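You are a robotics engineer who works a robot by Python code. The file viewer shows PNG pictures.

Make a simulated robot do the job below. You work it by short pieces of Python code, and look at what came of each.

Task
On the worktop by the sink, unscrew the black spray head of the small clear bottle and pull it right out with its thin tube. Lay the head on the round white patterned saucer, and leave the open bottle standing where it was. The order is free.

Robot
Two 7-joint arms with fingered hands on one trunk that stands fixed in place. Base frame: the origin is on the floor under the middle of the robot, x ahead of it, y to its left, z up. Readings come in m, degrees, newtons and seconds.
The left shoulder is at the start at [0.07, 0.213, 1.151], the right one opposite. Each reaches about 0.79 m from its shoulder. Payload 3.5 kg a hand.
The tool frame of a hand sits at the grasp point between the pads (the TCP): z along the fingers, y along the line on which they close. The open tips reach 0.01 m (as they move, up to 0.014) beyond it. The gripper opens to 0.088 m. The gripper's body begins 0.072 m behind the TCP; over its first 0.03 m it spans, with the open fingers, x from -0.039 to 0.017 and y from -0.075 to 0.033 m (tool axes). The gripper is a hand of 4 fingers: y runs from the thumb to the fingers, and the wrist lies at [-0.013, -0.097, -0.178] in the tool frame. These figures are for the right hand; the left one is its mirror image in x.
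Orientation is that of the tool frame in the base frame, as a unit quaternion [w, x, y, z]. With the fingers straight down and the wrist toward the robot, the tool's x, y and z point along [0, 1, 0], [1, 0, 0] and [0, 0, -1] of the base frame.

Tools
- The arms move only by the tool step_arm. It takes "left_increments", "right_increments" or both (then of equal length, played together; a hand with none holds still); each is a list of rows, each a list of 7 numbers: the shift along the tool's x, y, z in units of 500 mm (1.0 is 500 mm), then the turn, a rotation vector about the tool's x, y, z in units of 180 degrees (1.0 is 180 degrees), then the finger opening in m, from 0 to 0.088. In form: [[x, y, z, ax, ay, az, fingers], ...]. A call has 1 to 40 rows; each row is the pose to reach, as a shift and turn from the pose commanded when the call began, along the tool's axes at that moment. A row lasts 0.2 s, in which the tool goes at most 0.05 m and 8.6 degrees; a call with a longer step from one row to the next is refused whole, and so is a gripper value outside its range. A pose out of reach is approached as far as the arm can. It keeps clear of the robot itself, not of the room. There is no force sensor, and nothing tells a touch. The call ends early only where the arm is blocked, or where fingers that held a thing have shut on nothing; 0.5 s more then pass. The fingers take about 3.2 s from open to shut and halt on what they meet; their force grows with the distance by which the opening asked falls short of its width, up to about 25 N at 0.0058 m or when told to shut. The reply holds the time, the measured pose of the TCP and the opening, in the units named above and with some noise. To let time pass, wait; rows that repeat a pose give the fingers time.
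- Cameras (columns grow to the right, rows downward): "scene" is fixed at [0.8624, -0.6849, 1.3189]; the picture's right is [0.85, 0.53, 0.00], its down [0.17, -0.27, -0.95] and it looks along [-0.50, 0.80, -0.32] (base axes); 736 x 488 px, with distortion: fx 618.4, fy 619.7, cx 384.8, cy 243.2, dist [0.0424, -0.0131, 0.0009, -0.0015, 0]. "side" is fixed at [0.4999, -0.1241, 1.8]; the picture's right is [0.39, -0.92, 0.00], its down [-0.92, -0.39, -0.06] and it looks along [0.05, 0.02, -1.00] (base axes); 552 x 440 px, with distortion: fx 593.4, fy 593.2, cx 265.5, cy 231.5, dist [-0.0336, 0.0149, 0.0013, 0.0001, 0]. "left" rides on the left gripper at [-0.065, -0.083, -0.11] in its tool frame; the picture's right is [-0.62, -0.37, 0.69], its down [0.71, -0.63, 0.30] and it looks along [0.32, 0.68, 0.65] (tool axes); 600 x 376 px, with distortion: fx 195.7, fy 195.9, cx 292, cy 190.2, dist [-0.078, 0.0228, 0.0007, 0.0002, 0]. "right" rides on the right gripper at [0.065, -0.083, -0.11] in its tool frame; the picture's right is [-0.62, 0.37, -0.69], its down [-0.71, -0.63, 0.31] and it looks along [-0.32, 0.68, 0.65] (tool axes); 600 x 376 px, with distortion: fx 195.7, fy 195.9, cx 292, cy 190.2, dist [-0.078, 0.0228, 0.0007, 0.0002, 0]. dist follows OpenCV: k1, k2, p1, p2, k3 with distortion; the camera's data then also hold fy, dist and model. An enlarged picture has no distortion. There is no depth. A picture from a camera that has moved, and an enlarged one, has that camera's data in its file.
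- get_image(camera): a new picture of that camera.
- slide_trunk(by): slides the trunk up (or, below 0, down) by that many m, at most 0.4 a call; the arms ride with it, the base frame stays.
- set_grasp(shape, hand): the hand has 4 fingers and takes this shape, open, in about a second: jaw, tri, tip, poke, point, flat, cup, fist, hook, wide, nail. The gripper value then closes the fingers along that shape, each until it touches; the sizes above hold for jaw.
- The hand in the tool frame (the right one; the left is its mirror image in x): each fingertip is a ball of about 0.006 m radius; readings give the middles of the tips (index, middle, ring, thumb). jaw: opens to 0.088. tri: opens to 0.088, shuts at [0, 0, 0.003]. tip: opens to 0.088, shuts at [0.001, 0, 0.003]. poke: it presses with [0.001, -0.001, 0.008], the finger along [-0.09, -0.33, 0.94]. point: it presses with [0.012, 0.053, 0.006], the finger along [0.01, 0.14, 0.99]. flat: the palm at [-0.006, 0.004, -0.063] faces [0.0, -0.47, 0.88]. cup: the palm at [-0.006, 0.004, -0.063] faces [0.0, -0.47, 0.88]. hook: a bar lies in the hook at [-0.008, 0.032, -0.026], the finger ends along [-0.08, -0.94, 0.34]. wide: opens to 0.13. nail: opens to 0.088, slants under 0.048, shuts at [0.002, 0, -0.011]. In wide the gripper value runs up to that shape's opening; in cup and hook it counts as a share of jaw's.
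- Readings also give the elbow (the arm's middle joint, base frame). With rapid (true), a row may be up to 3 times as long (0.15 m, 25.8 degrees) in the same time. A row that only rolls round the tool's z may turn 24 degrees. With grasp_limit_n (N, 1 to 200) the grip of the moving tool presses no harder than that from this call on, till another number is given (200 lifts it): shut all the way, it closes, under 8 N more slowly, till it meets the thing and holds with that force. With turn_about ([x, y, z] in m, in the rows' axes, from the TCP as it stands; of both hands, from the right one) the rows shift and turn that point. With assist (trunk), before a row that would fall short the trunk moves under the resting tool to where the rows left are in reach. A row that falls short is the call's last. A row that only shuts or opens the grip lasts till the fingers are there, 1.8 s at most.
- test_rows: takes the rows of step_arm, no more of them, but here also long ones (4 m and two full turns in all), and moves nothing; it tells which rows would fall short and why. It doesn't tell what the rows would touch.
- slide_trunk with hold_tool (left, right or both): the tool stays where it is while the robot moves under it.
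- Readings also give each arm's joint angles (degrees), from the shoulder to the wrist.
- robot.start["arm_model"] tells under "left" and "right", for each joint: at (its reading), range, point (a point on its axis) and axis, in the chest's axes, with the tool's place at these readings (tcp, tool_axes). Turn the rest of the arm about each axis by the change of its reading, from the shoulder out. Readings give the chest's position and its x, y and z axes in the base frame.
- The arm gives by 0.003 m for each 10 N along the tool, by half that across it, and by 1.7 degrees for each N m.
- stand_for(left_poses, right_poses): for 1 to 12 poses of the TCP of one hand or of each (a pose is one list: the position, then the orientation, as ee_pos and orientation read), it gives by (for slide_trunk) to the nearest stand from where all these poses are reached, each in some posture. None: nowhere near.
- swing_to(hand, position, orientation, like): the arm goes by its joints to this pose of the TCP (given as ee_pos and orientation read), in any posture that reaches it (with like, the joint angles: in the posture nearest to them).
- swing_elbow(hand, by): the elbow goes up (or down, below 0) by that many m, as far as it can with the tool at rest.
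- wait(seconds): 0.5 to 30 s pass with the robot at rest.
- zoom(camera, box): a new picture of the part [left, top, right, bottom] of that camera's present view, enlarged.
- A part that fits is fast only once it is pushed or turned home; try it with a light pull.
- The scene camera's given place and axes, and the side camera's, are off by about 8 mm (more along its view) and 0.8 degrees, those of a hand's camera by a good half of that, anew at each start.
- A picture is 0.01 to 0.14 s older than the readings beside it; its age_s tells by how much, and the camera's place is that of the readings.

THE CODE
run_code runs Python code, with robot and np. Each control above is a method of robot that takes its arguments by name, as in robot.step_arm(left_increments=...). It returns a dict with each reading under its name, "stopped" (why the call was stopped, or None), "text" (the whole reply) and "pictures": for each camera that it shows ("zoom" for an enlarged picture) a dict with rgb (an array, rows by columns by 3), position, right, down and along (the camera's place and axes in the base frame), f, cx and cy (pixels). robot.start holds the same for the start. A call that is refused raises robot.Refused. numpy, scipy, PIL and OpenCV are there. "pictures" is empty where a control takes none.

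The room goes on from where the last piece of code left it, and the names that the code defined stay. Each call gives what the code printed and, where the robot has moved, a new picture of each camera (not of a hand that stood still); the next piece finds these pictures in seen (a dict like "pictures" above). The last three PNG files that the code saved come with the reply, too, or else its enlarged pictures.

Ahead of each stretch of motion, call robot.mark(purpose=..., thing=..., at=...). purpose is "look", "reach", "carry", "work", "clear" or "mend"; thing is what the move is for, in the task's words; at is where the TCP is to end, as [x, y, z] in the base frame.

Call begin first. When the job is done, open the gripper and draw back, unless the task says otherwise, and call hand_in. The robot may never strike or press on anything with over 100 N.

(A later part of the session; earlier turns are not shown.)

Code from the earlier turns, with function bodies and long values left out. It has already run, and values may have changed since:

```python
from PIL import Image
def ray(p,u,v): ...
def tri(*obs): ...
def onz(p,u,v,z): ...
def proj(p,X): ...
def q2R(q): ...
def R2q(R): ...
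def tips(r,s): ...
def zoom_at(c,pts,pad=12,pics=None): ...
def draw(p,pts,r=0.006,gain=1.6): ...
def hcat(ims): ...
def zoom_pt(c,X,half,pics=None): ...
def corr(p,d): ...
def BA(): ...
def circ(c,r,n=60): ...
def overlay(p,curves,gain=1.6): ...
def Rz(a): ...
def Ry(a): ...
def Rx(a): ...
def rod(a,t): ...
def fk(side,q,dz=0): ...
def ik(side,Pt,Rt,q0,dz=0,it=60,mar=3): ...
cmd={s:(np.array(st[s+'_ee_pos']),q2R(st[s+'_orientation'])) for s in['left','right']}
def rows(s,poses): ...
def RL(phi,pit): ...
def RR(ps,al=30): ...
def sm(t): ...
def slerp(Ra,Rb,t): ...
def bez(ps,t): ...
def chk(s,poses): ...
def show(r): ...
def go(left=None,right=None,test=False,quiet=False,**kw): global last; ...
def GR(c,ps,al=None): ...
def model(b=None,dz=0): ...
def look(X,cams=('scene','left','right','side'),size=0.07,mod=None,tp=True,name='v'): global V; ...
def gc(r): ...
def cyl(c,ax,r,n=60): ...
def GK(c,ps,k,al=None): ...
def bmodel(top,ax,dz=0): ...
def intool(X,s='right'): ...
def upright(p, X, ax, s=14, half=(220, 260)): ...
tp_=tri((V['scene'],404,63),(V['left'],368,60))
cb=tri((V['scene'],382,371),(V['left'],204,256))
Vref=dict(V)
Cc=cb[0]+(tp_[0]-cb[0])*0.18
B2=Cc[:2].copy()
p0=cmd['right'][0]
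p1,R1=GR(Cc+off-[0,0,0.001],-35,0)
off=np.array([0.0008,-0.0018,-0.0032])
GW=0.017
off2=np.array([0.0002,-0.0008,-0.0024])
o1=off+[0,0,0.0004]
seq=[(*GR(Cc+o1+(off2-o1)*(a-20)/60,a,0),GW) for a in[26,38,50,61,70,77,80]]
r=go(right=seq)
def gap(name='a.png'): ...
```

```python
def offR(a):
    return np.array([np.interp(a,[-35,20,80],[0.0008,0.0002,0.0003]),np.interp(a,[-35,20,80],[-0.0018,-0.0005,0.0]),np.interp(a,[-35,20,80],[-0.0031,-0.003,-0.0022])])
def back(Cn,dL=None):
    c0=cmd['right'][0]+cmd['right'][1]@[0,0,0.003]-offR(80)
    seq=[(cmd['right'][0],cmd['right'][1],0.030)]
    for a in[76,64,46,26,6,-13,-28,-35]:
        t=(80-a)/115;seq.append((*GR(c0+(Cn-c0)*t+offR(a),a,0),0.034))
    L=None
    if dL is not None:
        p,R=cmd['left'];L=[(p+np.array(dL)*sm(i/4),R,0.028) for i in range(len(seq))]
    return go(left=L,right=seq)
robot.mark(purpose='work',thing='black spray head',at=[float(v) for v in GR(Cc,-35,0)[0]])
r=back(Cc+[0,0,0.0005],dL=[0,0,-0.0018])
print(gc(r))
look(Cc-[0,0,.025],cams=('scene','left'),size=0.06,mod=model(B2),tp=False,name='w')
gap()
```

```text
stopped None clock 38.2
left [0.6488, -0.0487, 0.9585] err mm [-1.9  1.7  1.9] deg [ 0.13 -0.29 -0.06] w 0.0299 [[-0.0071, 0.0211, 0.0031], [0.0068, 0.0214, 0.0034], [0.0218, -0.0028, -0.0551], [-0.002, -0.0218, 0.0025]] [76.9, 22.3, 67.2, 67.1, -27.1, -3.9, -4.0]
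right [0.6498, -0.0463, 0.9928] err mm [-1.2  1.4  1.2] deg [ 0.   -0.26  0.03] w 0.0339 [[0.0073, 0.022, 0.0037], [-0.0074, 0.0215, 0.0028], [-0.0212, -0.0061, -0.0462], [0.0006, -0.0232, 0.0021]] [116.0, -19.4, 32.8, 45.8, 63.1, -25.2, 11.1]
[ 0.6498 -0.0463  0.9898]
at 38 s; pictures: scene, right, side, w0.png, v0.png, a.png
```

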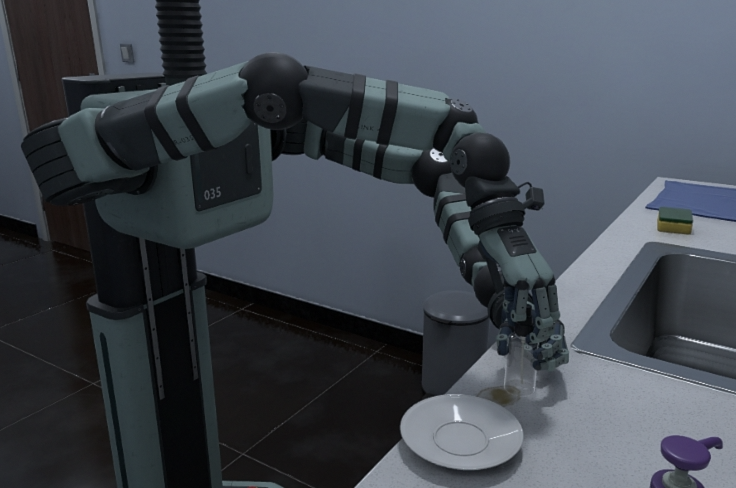

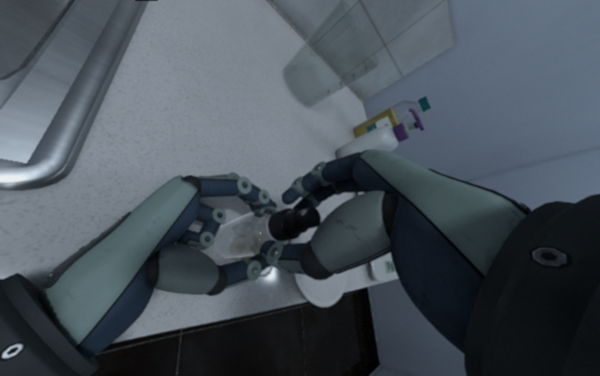

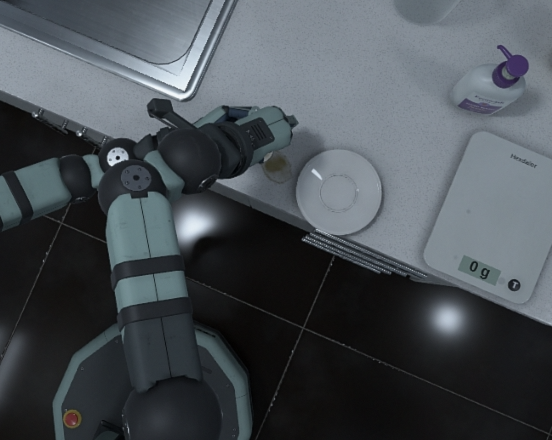

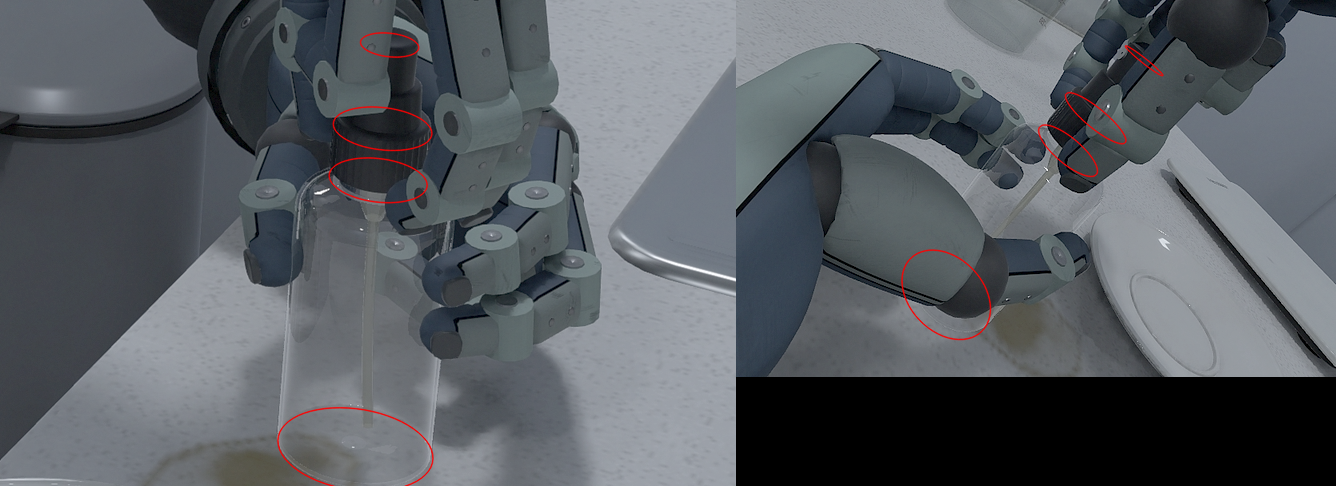

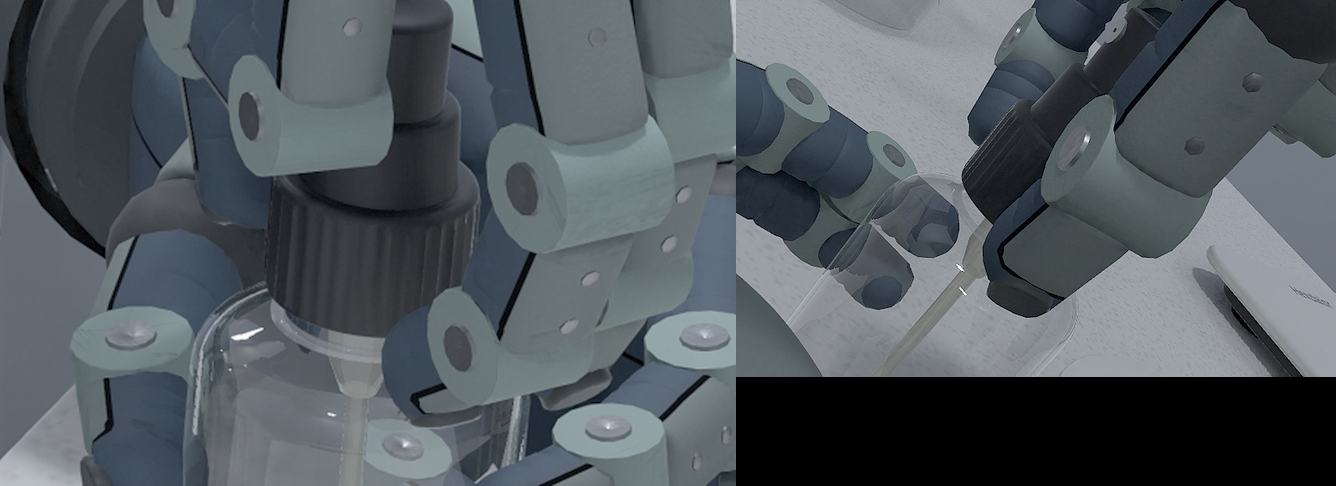

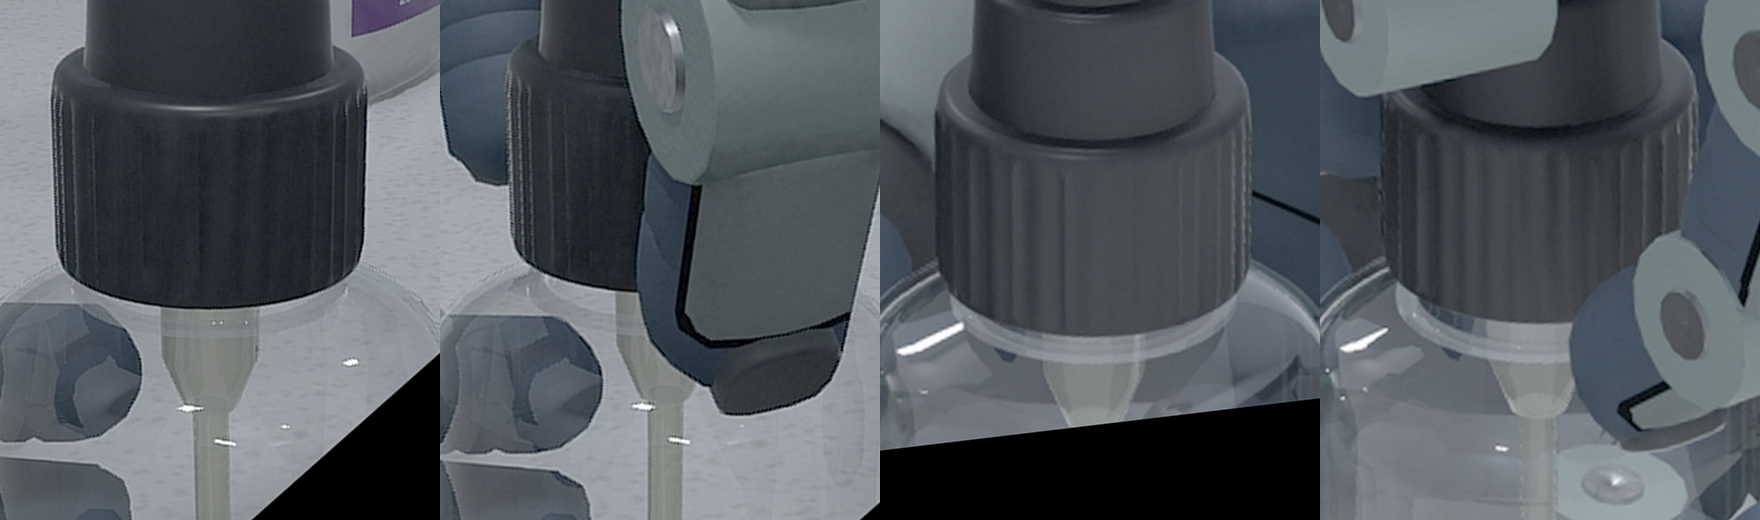

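```python
def stroke(Cn,rise=0.002):
    seq=[(*GR(Cn+offR(-35),-35,0),0.029),(*GR(Cn+offR(-35),-35,0),GW)]
    seq+=[(*GR(Cn+offR(a)+[0,0,rise*(a+35)/115],a,0),GW) for a in[-32,-23,-10,4,18,32,46,59,70,77,80]]
    return go(right=seq)
Cc=Cc+[0,-0.0004,0.0016];B2=Cc[:2].copy()
robot.mark(purpose='work',thing='black spray head',at=[float(v) for v in GR(Cc,80,0)[0]])
r=stroke(Cc);print(gc(r))
look(Cc-[0,0,.025],cams=('scene','left'),size=0.06,mod=model(B2),tp=False,name='w')
gap()
```

```text
stopped None clock 42.3
left [0.6506, -0.0487, 0.9596] err mm [-0.1  1.7  3. ] deg [ 0.13 -0.18 -0.17] w 0.0301 [[-0.0082, 0.0214, 0.0022], [0.0068, 0.0214, 0.0034], [0.0218, -0.0028, -0.0551], [-0.002, -0.0218, 0.0025]] [77.1, 22.4, 67.2, 67.4, -27.0, -3.7, -3.9]
right [0.6495, -0.0458, 0.9968] err mm [-1.   0.5  1.2] deg [-0.01 -0.11  0.13] w 0.0187 [[0.0074, 0.0129, 0.0028], [-0.0089, 0.0138, 0.0026], [-0.0214, -0.005, -0.0499], [0.0006, -0.0162, 0.0022]] [107.9, 4.1, 32.6, 37.4, -7.8, -63.0, -68.6]
[ 0.6495 -0.0458  0.9938]
at 42 s; pictures: scene, right, side, w0.png, v0.png, a.png
```

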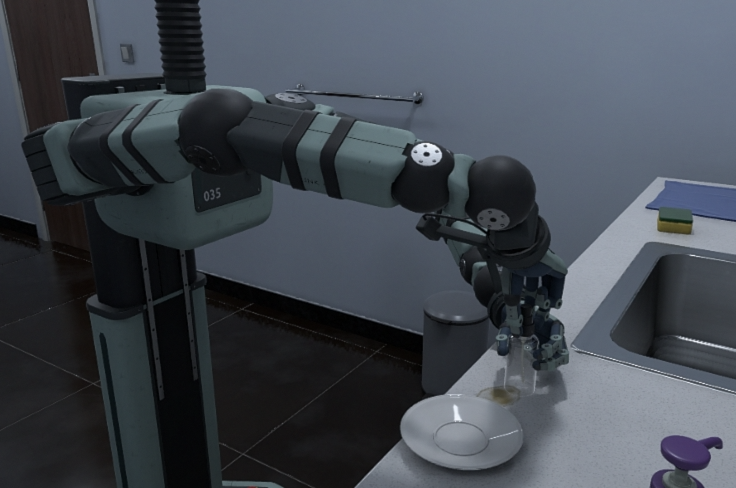

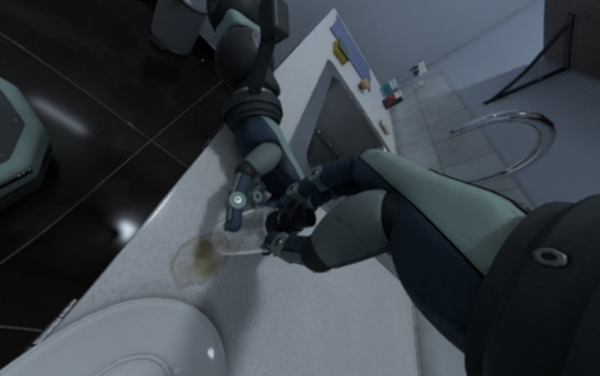

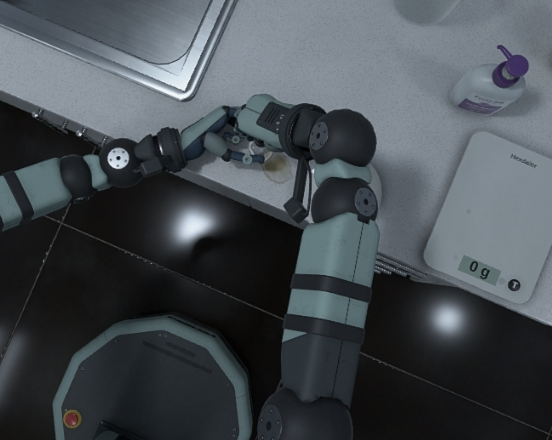

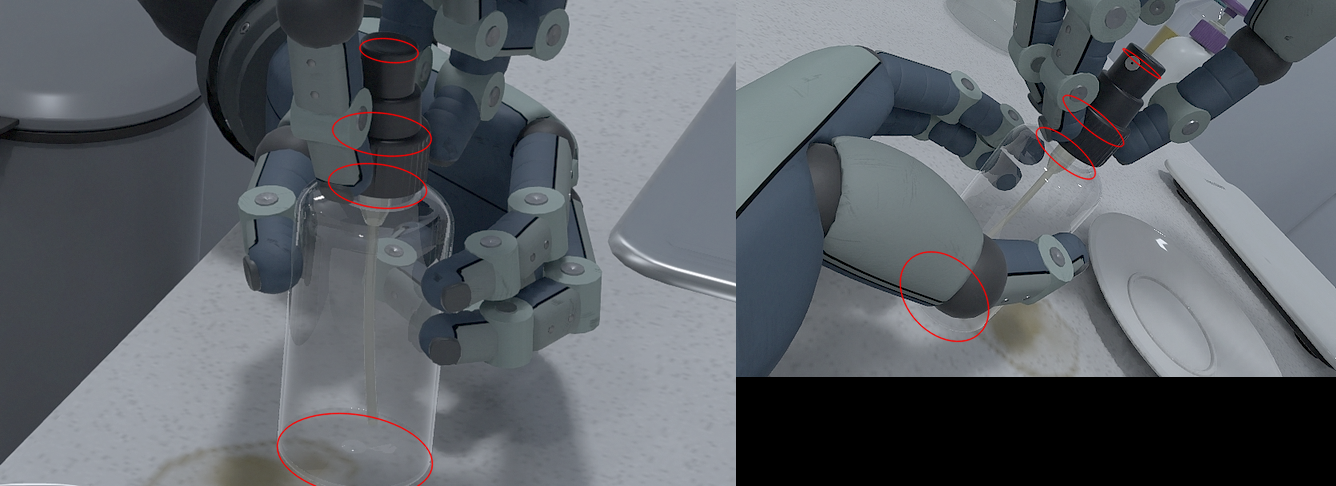

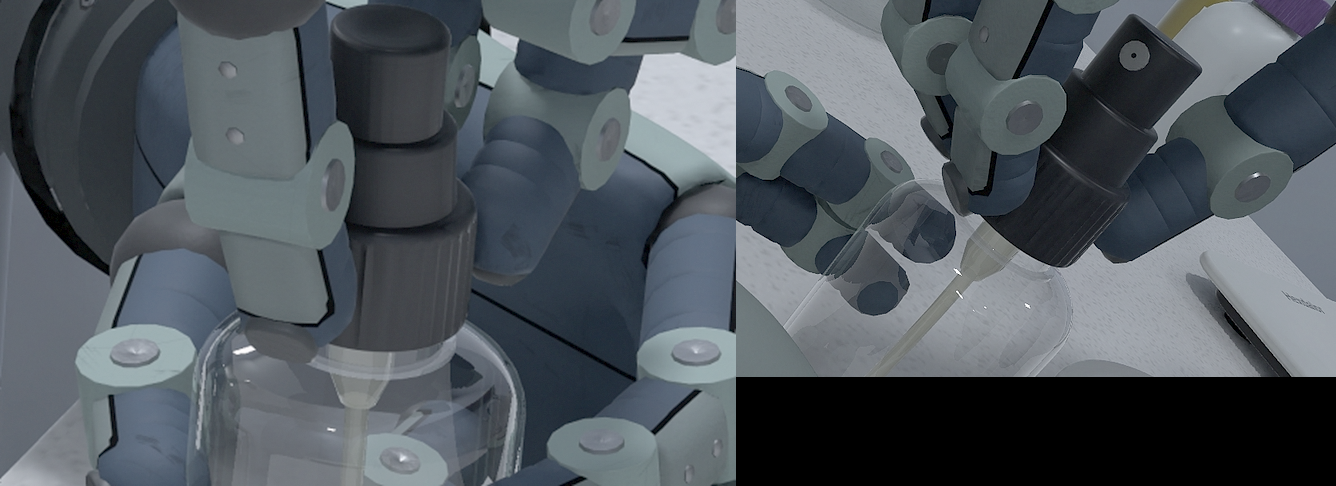

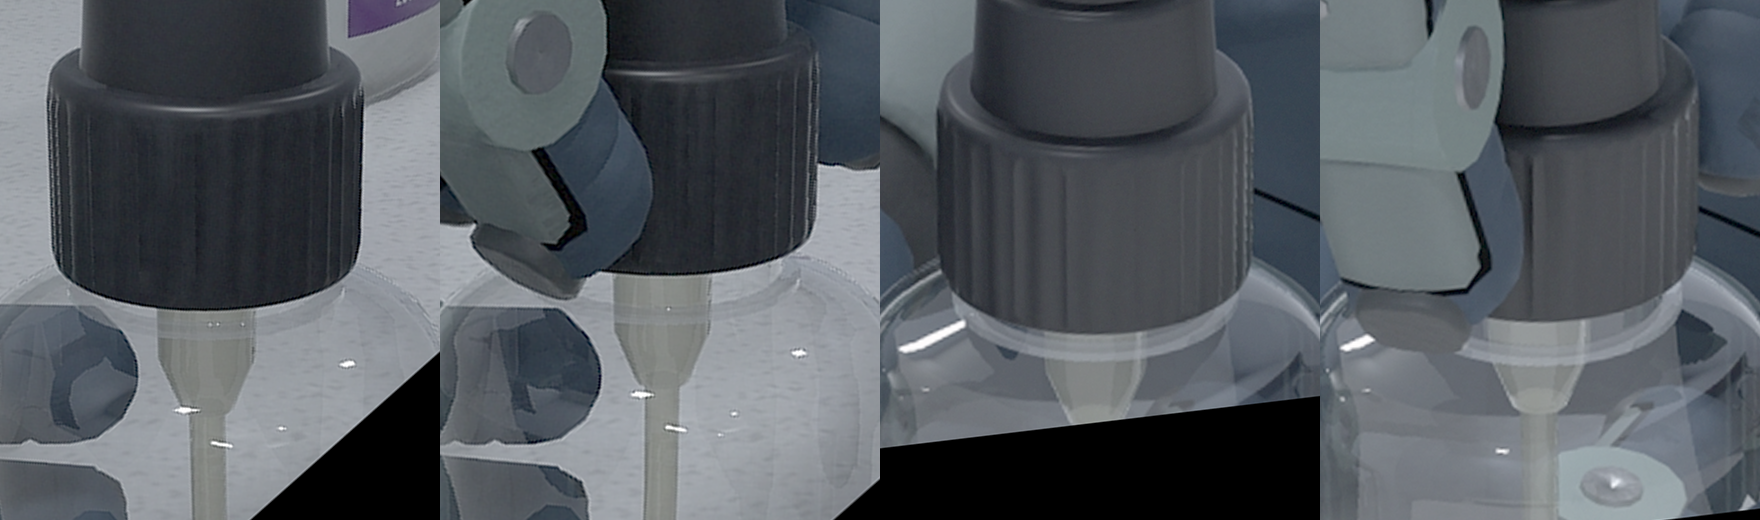

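```python
robot.mark(purpose='work',thing='black spray head',at=[float(v) for v in GR(Cc,-35,0)[0]])
r=back(Cc)
print(gc(r))
look(Cc+[0,0,.008],cams=('right','left'),size=0.03,tp=False,name='w')
gap()
```

```text
stopped None clock 45.4
left [0.6493, -0.0494, 0.9589] err mm [-1.4  1.   2.3] deg [ 0.13 -0.29 -0.06] w 0.0285 [[-0.0072, 0.0211, 0.0028], [0.0068, 0.0205, 0.0024], [0.0218, -0.0028, -0.0551], [-0.0003, -0.0207, 0.0023]] [77.0, 22.3, 67.1, 67.3, -27.1, -3.8, -3.9]
right [0.6503, -0.0464, 0.9931] err mm [-0.7  1.7  0.4] deg [ 0.11 -0.2  -0.08] w 0.0326 [[0.0083, 0.0233, 0.003], [-0.0077, 0.0231, 0.0035], [-0.0204, -0.0057, -0.047], [0.0004, -0.0235, 0.0019]] [116.4, -19.2, 33.0, 46.3, 63.0, -25.4, 11.2]
[ 0.6503 -0.0464  0.9901]
at 45 s; pictures: scene, right, side, w0.png, v0.png, a.png
```

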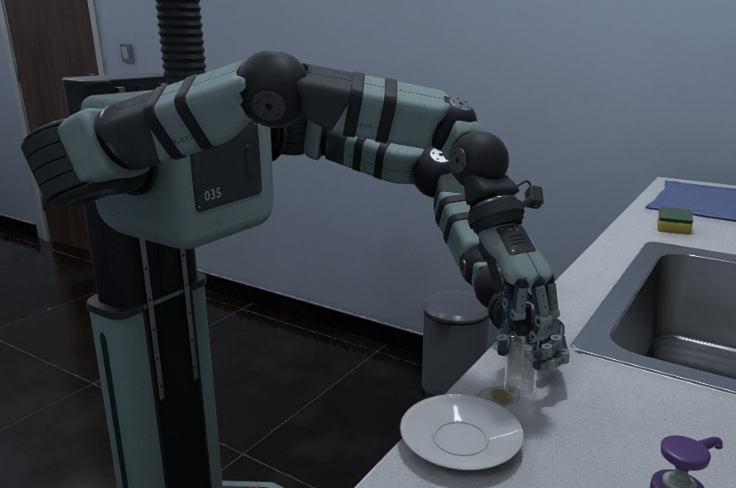

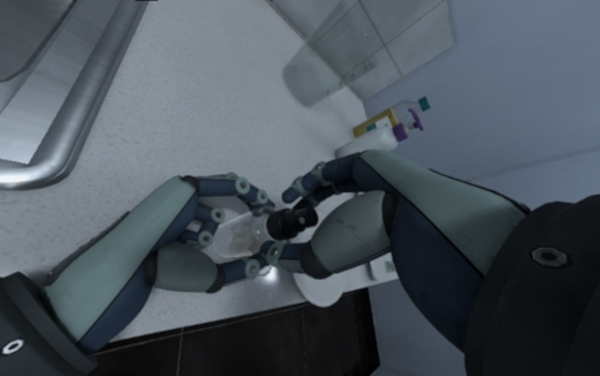

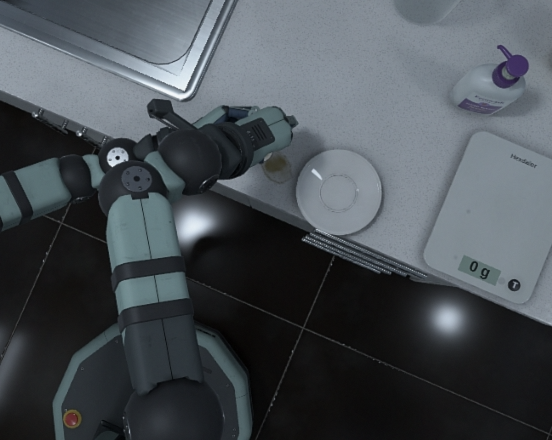

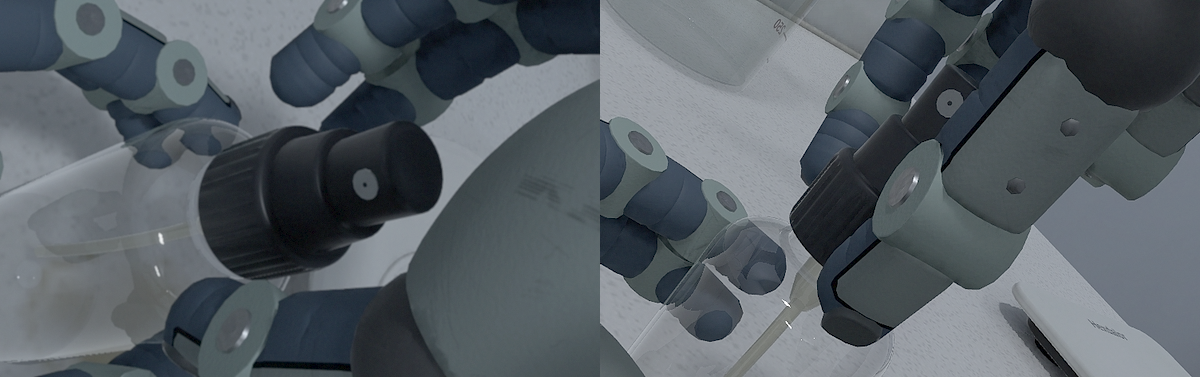

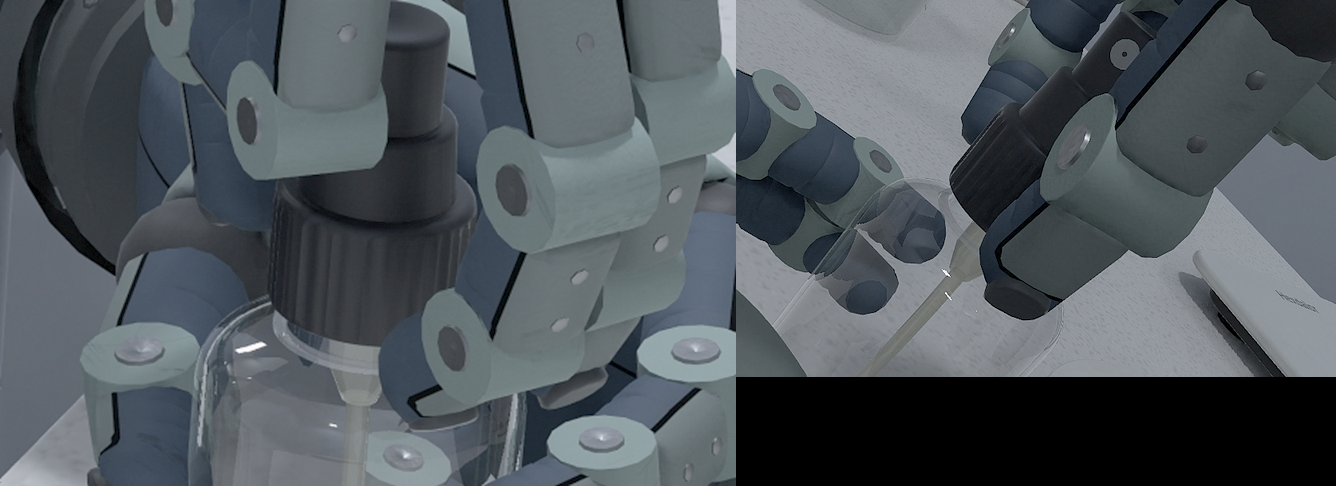

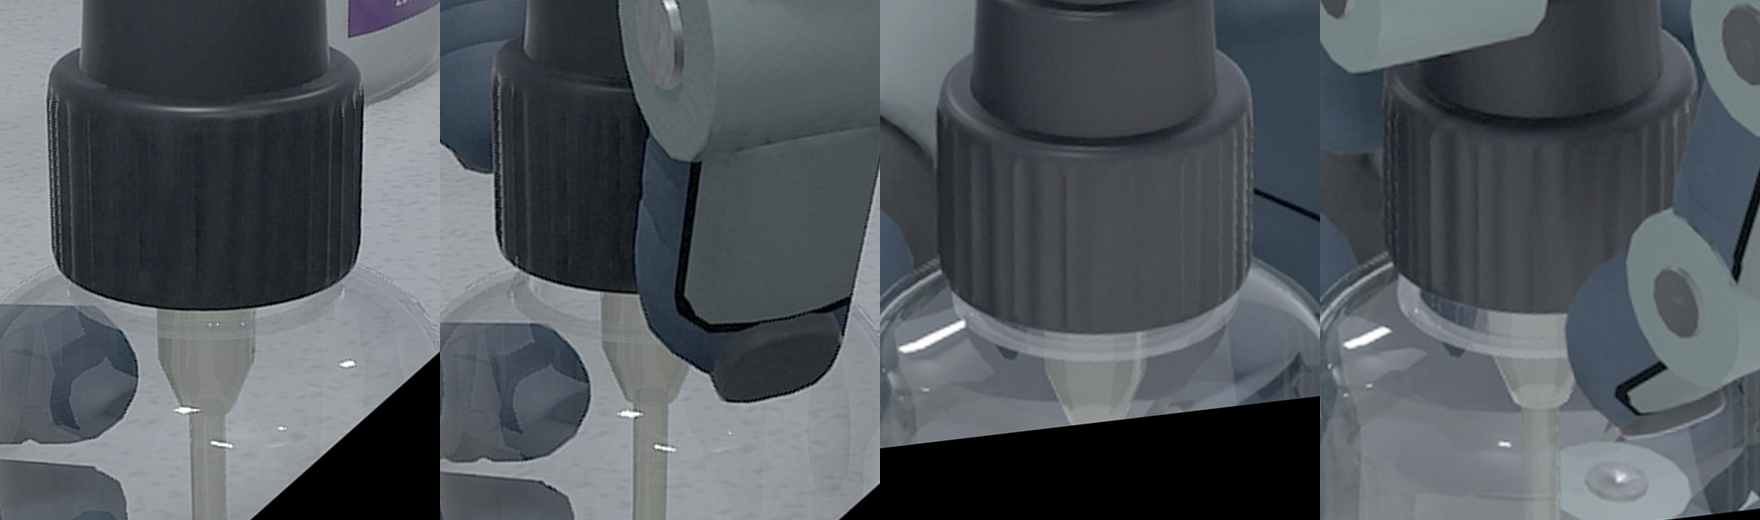

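```python
GW=0.014
def stroke(Cn,rise=0.0005):
    seq=[(*GR(Cn+offR(-35),-35,0),0.029),(*GR(Cn+offR(-35),-35,0),GW)]
    seq+=[(*GR(Cn+offR(a)+[0,0,rise*(a+35)/115],a,0),GW) for a in[-34,-30,-22,-11,1,14,27,40,52,63,72,78,80]]
    return go(right=seq)
Ct=np.array([0.6502,-0.0457,0.9926]);bias=Cc+(Ct-[0,0,0.001]-gc(last))-Ct;print(bias)
robot.mark(purpose='work',thing='black spray head',at=[float(v) for v in GR(Ct,80,0)[0]])
r=stroke(Ct+bias);print(gc(r))
look(Cc-[0,0,.02],cams=('scene','right'),size=0.06,mod=model(B2),tp=False,name='w')
gap()
```

```text
[-0.0001  0.0001  0.0017]
stopped None clock 50.5
left [0.6502, -0.0492, 0.959] err mm [-0.5  1.2  2.4] deg [ 0.25 -0.18 -0.06] w 0.0291 [[-0.0081, 0.0218, 0.003], [0.0068, 0.0205, 0.0024], [0.0218, -0.0028, -0.0551], [-0.0005, -0.0205, 0.0036]] [76.9, 22.3, 67.1, 67.2, -27.1, -3.8, -4.0]
right [0.6511, -0.0441, 0.9979] err mm [0.7 1.5 2.3] deg [-0.02 -0.23 -0.33] w 0.0168 [[0.0071, 0.0133, 0.0039], [-0.0078, 0.0123, 0.0023], [-0.0211, -0.0045, -0.0554], [0.0005, -0.0151, 0.0017]] [108.2, 4.0, 32.9, 38.2, -6.6, -62.1, -69.1]
[ 0.6511 -0.0441  0.9949]
at 50 s; pictures: scene, right, side, w0.png, v0.png, a.png
```

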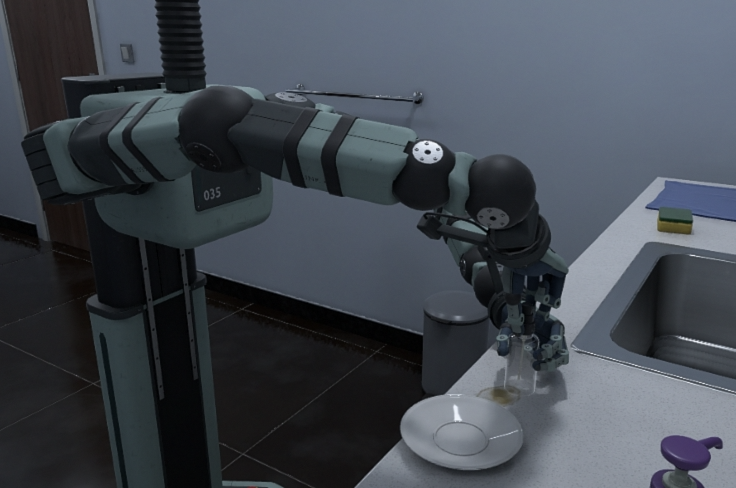

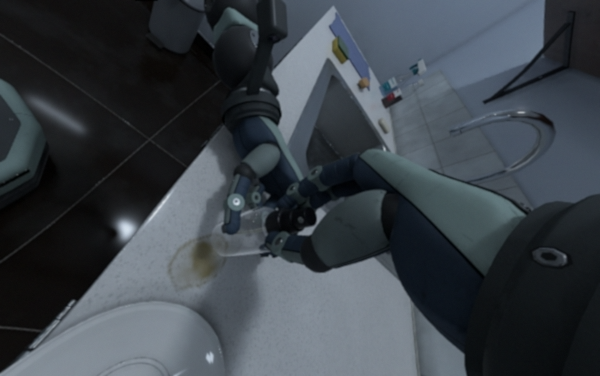

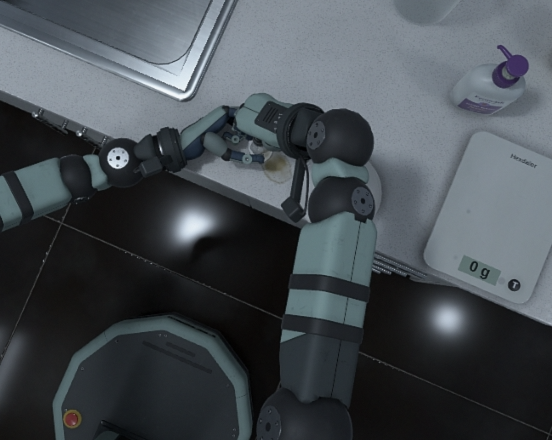

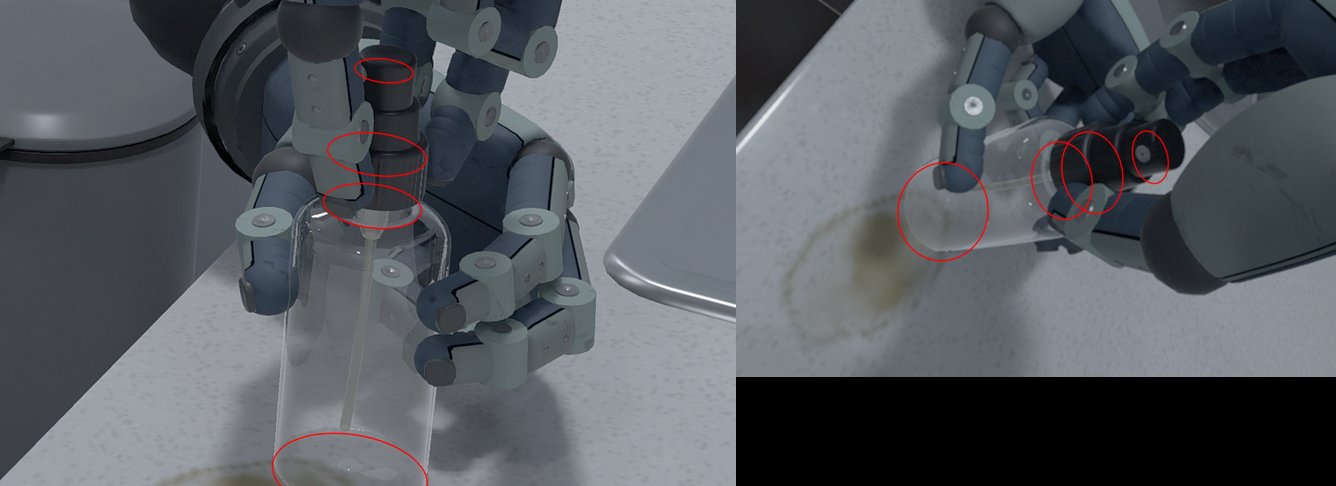

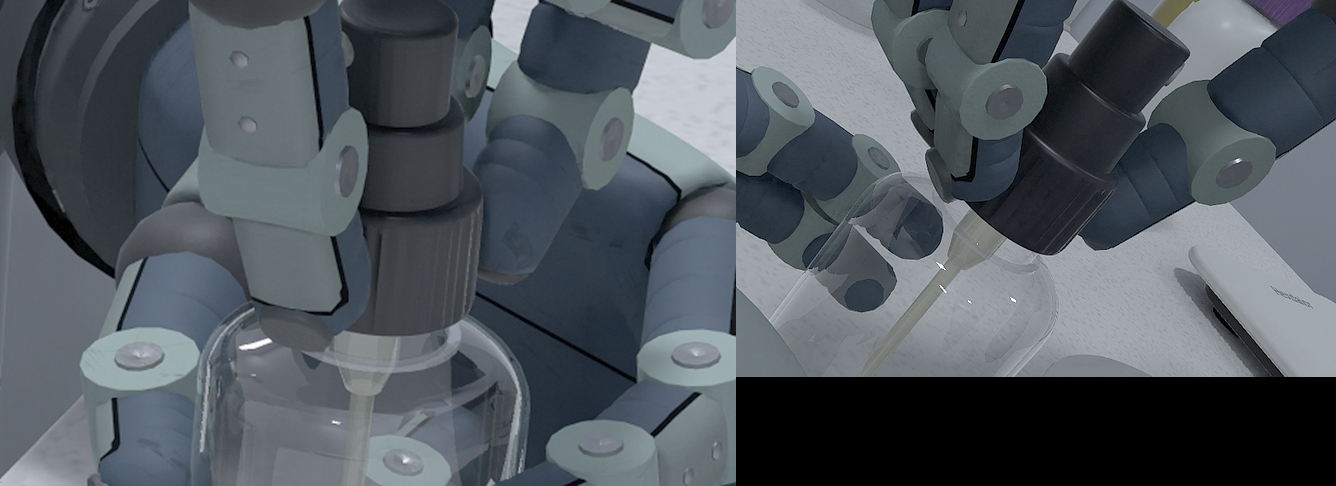

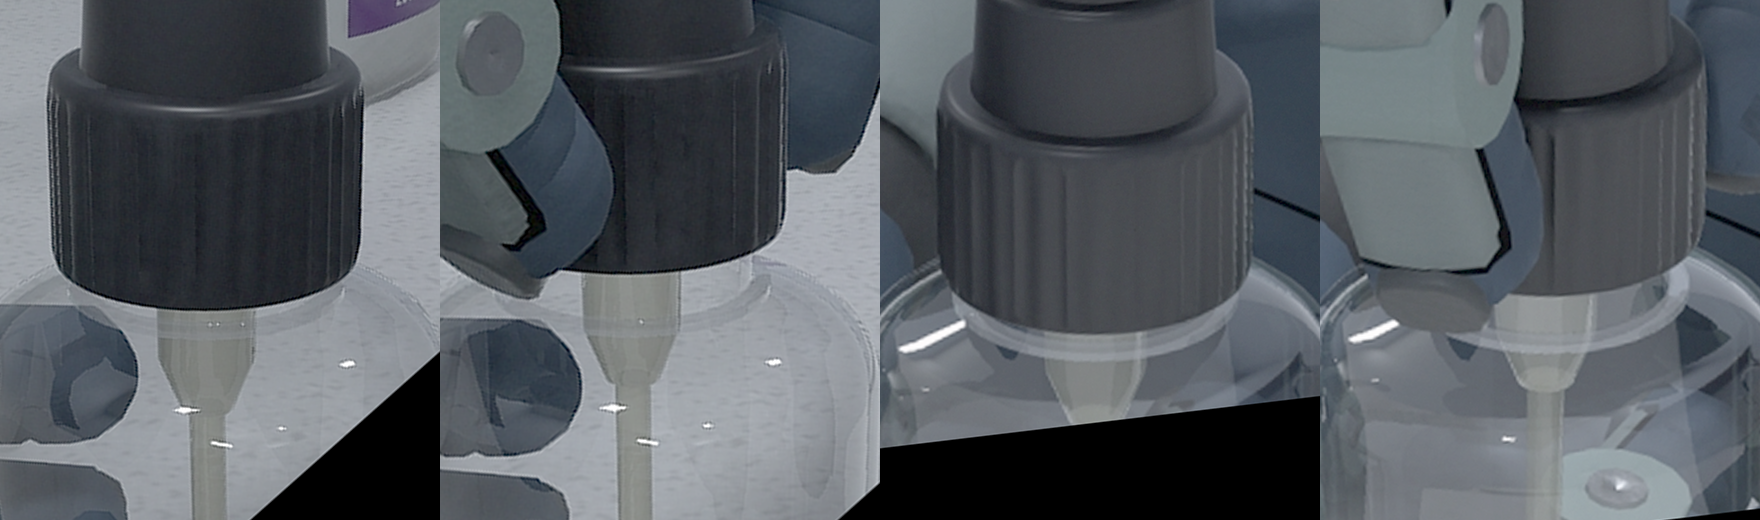

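```python
Ct=np.array([0.6502,-0.0455,0.9937])
robot.mark(purpose='work',thing='black spray head',at=[float(v) for v in GR(Ct,-35,0)[0]])
Cn=Ct+bias;r=back(Cn)
print(gc(r))
look(Ct+[0,0,.008],cams=('right','left'),size=0.03,tp=False,name='w')
gap()
```

```text
stopped None clock 54.3
left [0.6498, -0.0491, 0.9589] err mm [-0.9  1.3  2.3] deg [ 0.25 -0.18 -0.06] w 0.0291 [[-0.0067, 0.0214, 0.0023], [0.0078, 0.0216, 0.0025], [0.0218, -0.0028, -0.0551], [-0.0003, -0.0213, 0.0016]] [77.1, 22.4, 67.1, 67.4, -26.9, -3.7, -3.9]
right [0.6496, -0.0465, 0.9954] err mm [-1.3  0.7  0.1] deg [-0.2  -0.11  0.18] w 0.0338 [[0.0081, 0.0229, 0.0031], [-0.0074, 0.0227, 0.0026], [-0.0206, -0.0066, -0.0473], [-0.0005, -0.0237, 0.0012]] [116.4, -19.5, 33.2, 45.4, 63.7, -25.5, 10.3]
[ 0.6496 -0.0465  0.9924]
at 54 s; pictures: scene, right, side, w0.png, v0.png, a.png
```

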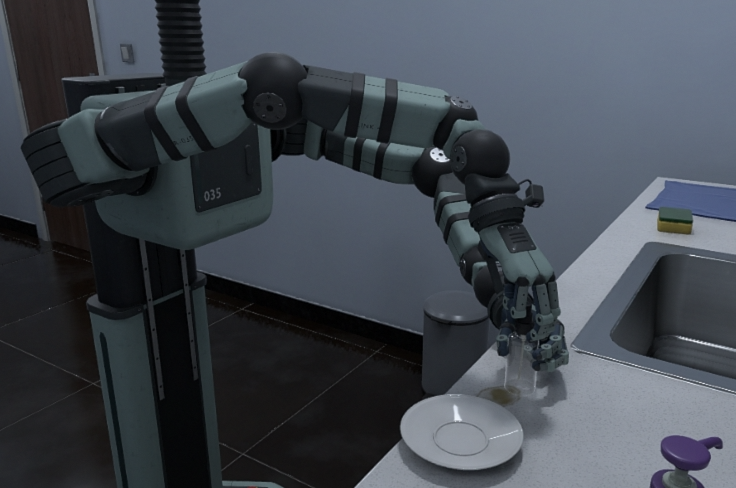

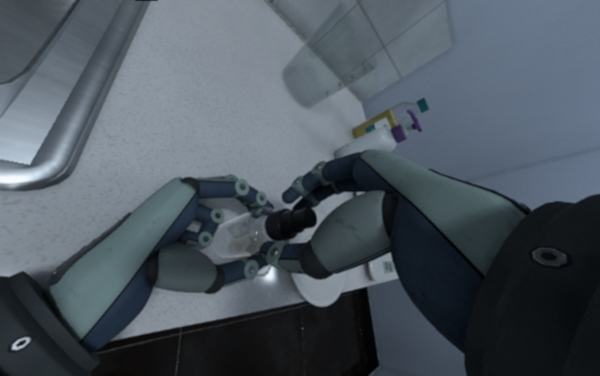

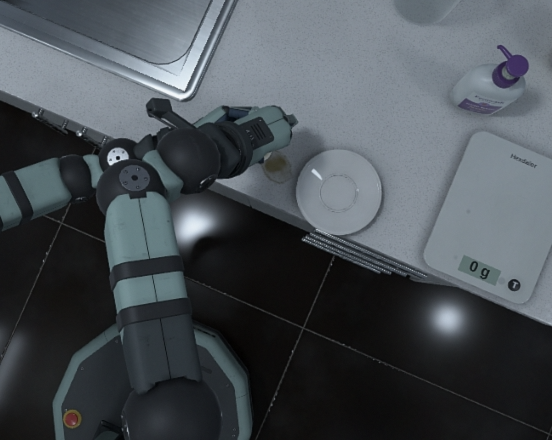

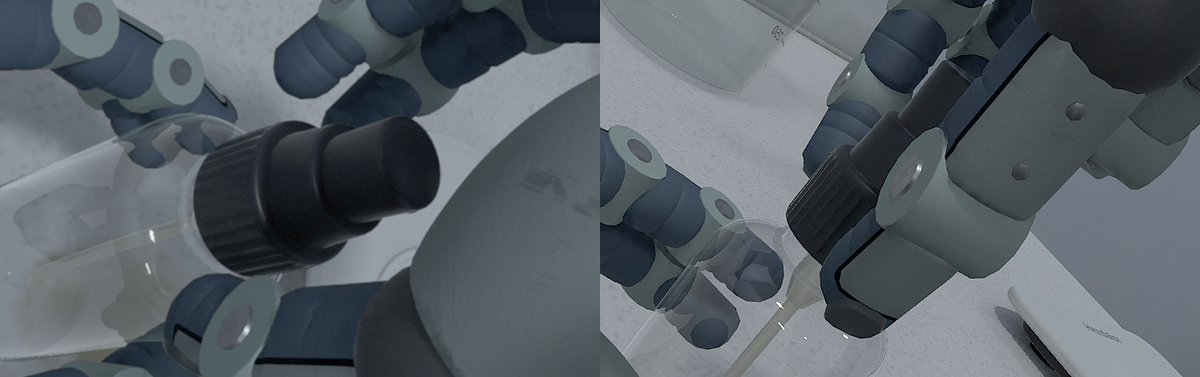

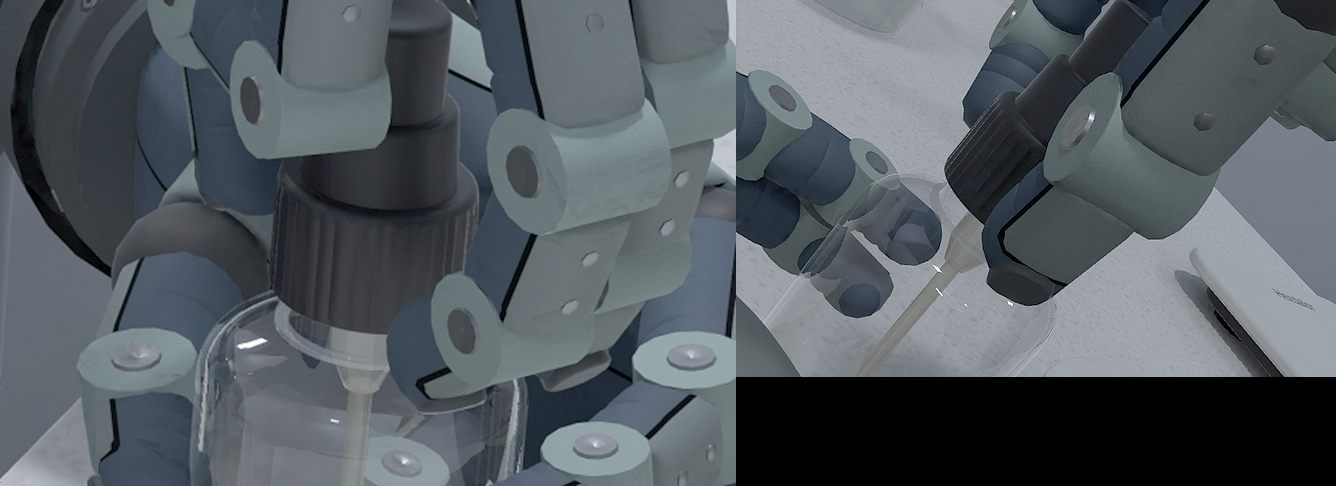

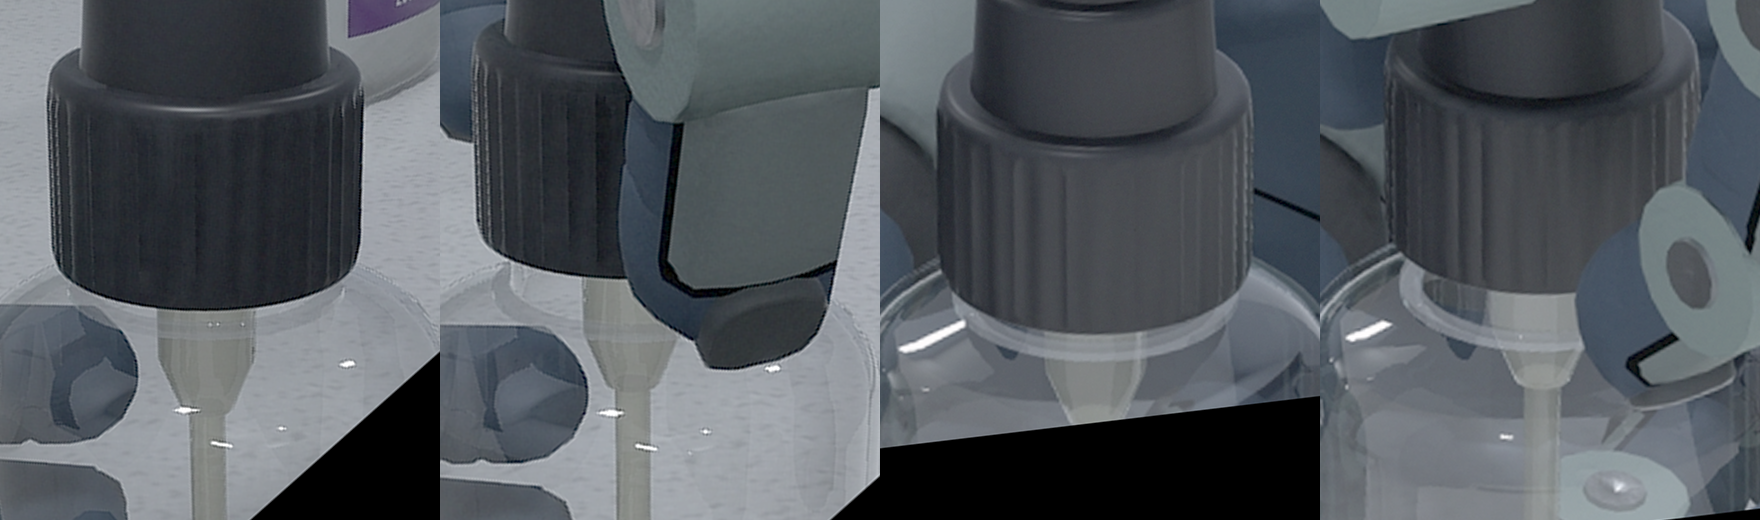

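```python
def stroke(Cn,rise=0.0005,pull=0.0,dxy=(0,0)):
    d=np.array([*dxy,0.])
    seq=[(*GR(Cn+d+offR(-35),-35,0),0.029),(*GR(Cn+d+offR(-35),-35,0),GW)]
    A=[-34,-30,-22,-11,1,14,27,40,52,63,72,78,80]
    seq+=[(*GR(Cn+d*(80-a)/115+offR(a)+[0,0,rise*(a+35)/115+pull*sm((i-9)/3)],a,0),GW) for i,a in enumerate(A)]
    return go(right=seq)
robot.mark(purpose='work',thing='black spray head',at=[float(v) for v in GR(Ct,80,0)[0]])
r=stroke(Cn+[0,0,0.0003],pull=0.0025,dxy=(0.0002,0.0018));print(gc(r))
look(Cc-[0,0,.02],cams=('scene','right'),size=0.06,mod=model(B2),tp=False,name='w')
gap()
```

```text
stopped None clock 58.5
left [0.6501, -0.0497, 0.9588] err mm [-0.6  0.7  2.2] deg [ 0.18 -0.12 -0.11] w 0.0297 [[-0.0067, 0.0214, 0.0023], [0.007, 0.02, 0.0027], [0.0218, -0.0028, -0.0551], [-0.0003, -0.0196, 0.002]] [77.0, 22.4, 67.1, 67.5, -27.0, -3.7, -3.9]
right [0.6506, -0.0452, 0.9986] err mm [ 0.2  0.2 -0.9] deg [-0.22  0.13  0.24] w 0.0154 [[0.0073, 0.0127, 0.0035], [-0.0072, 0.0127, 0.002], [-0.0214, -0.0045, -0.0552], [0.0003, -0.0153, 0.0036]] [107.9, 3.8, 33.2, 37.0, -6.7, -63.5, -69.3]
[ 0.6506 -0.0452  0.9956]
at 59 s; pictures: scene, right, side, w0.png, v0.png, a.png
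```

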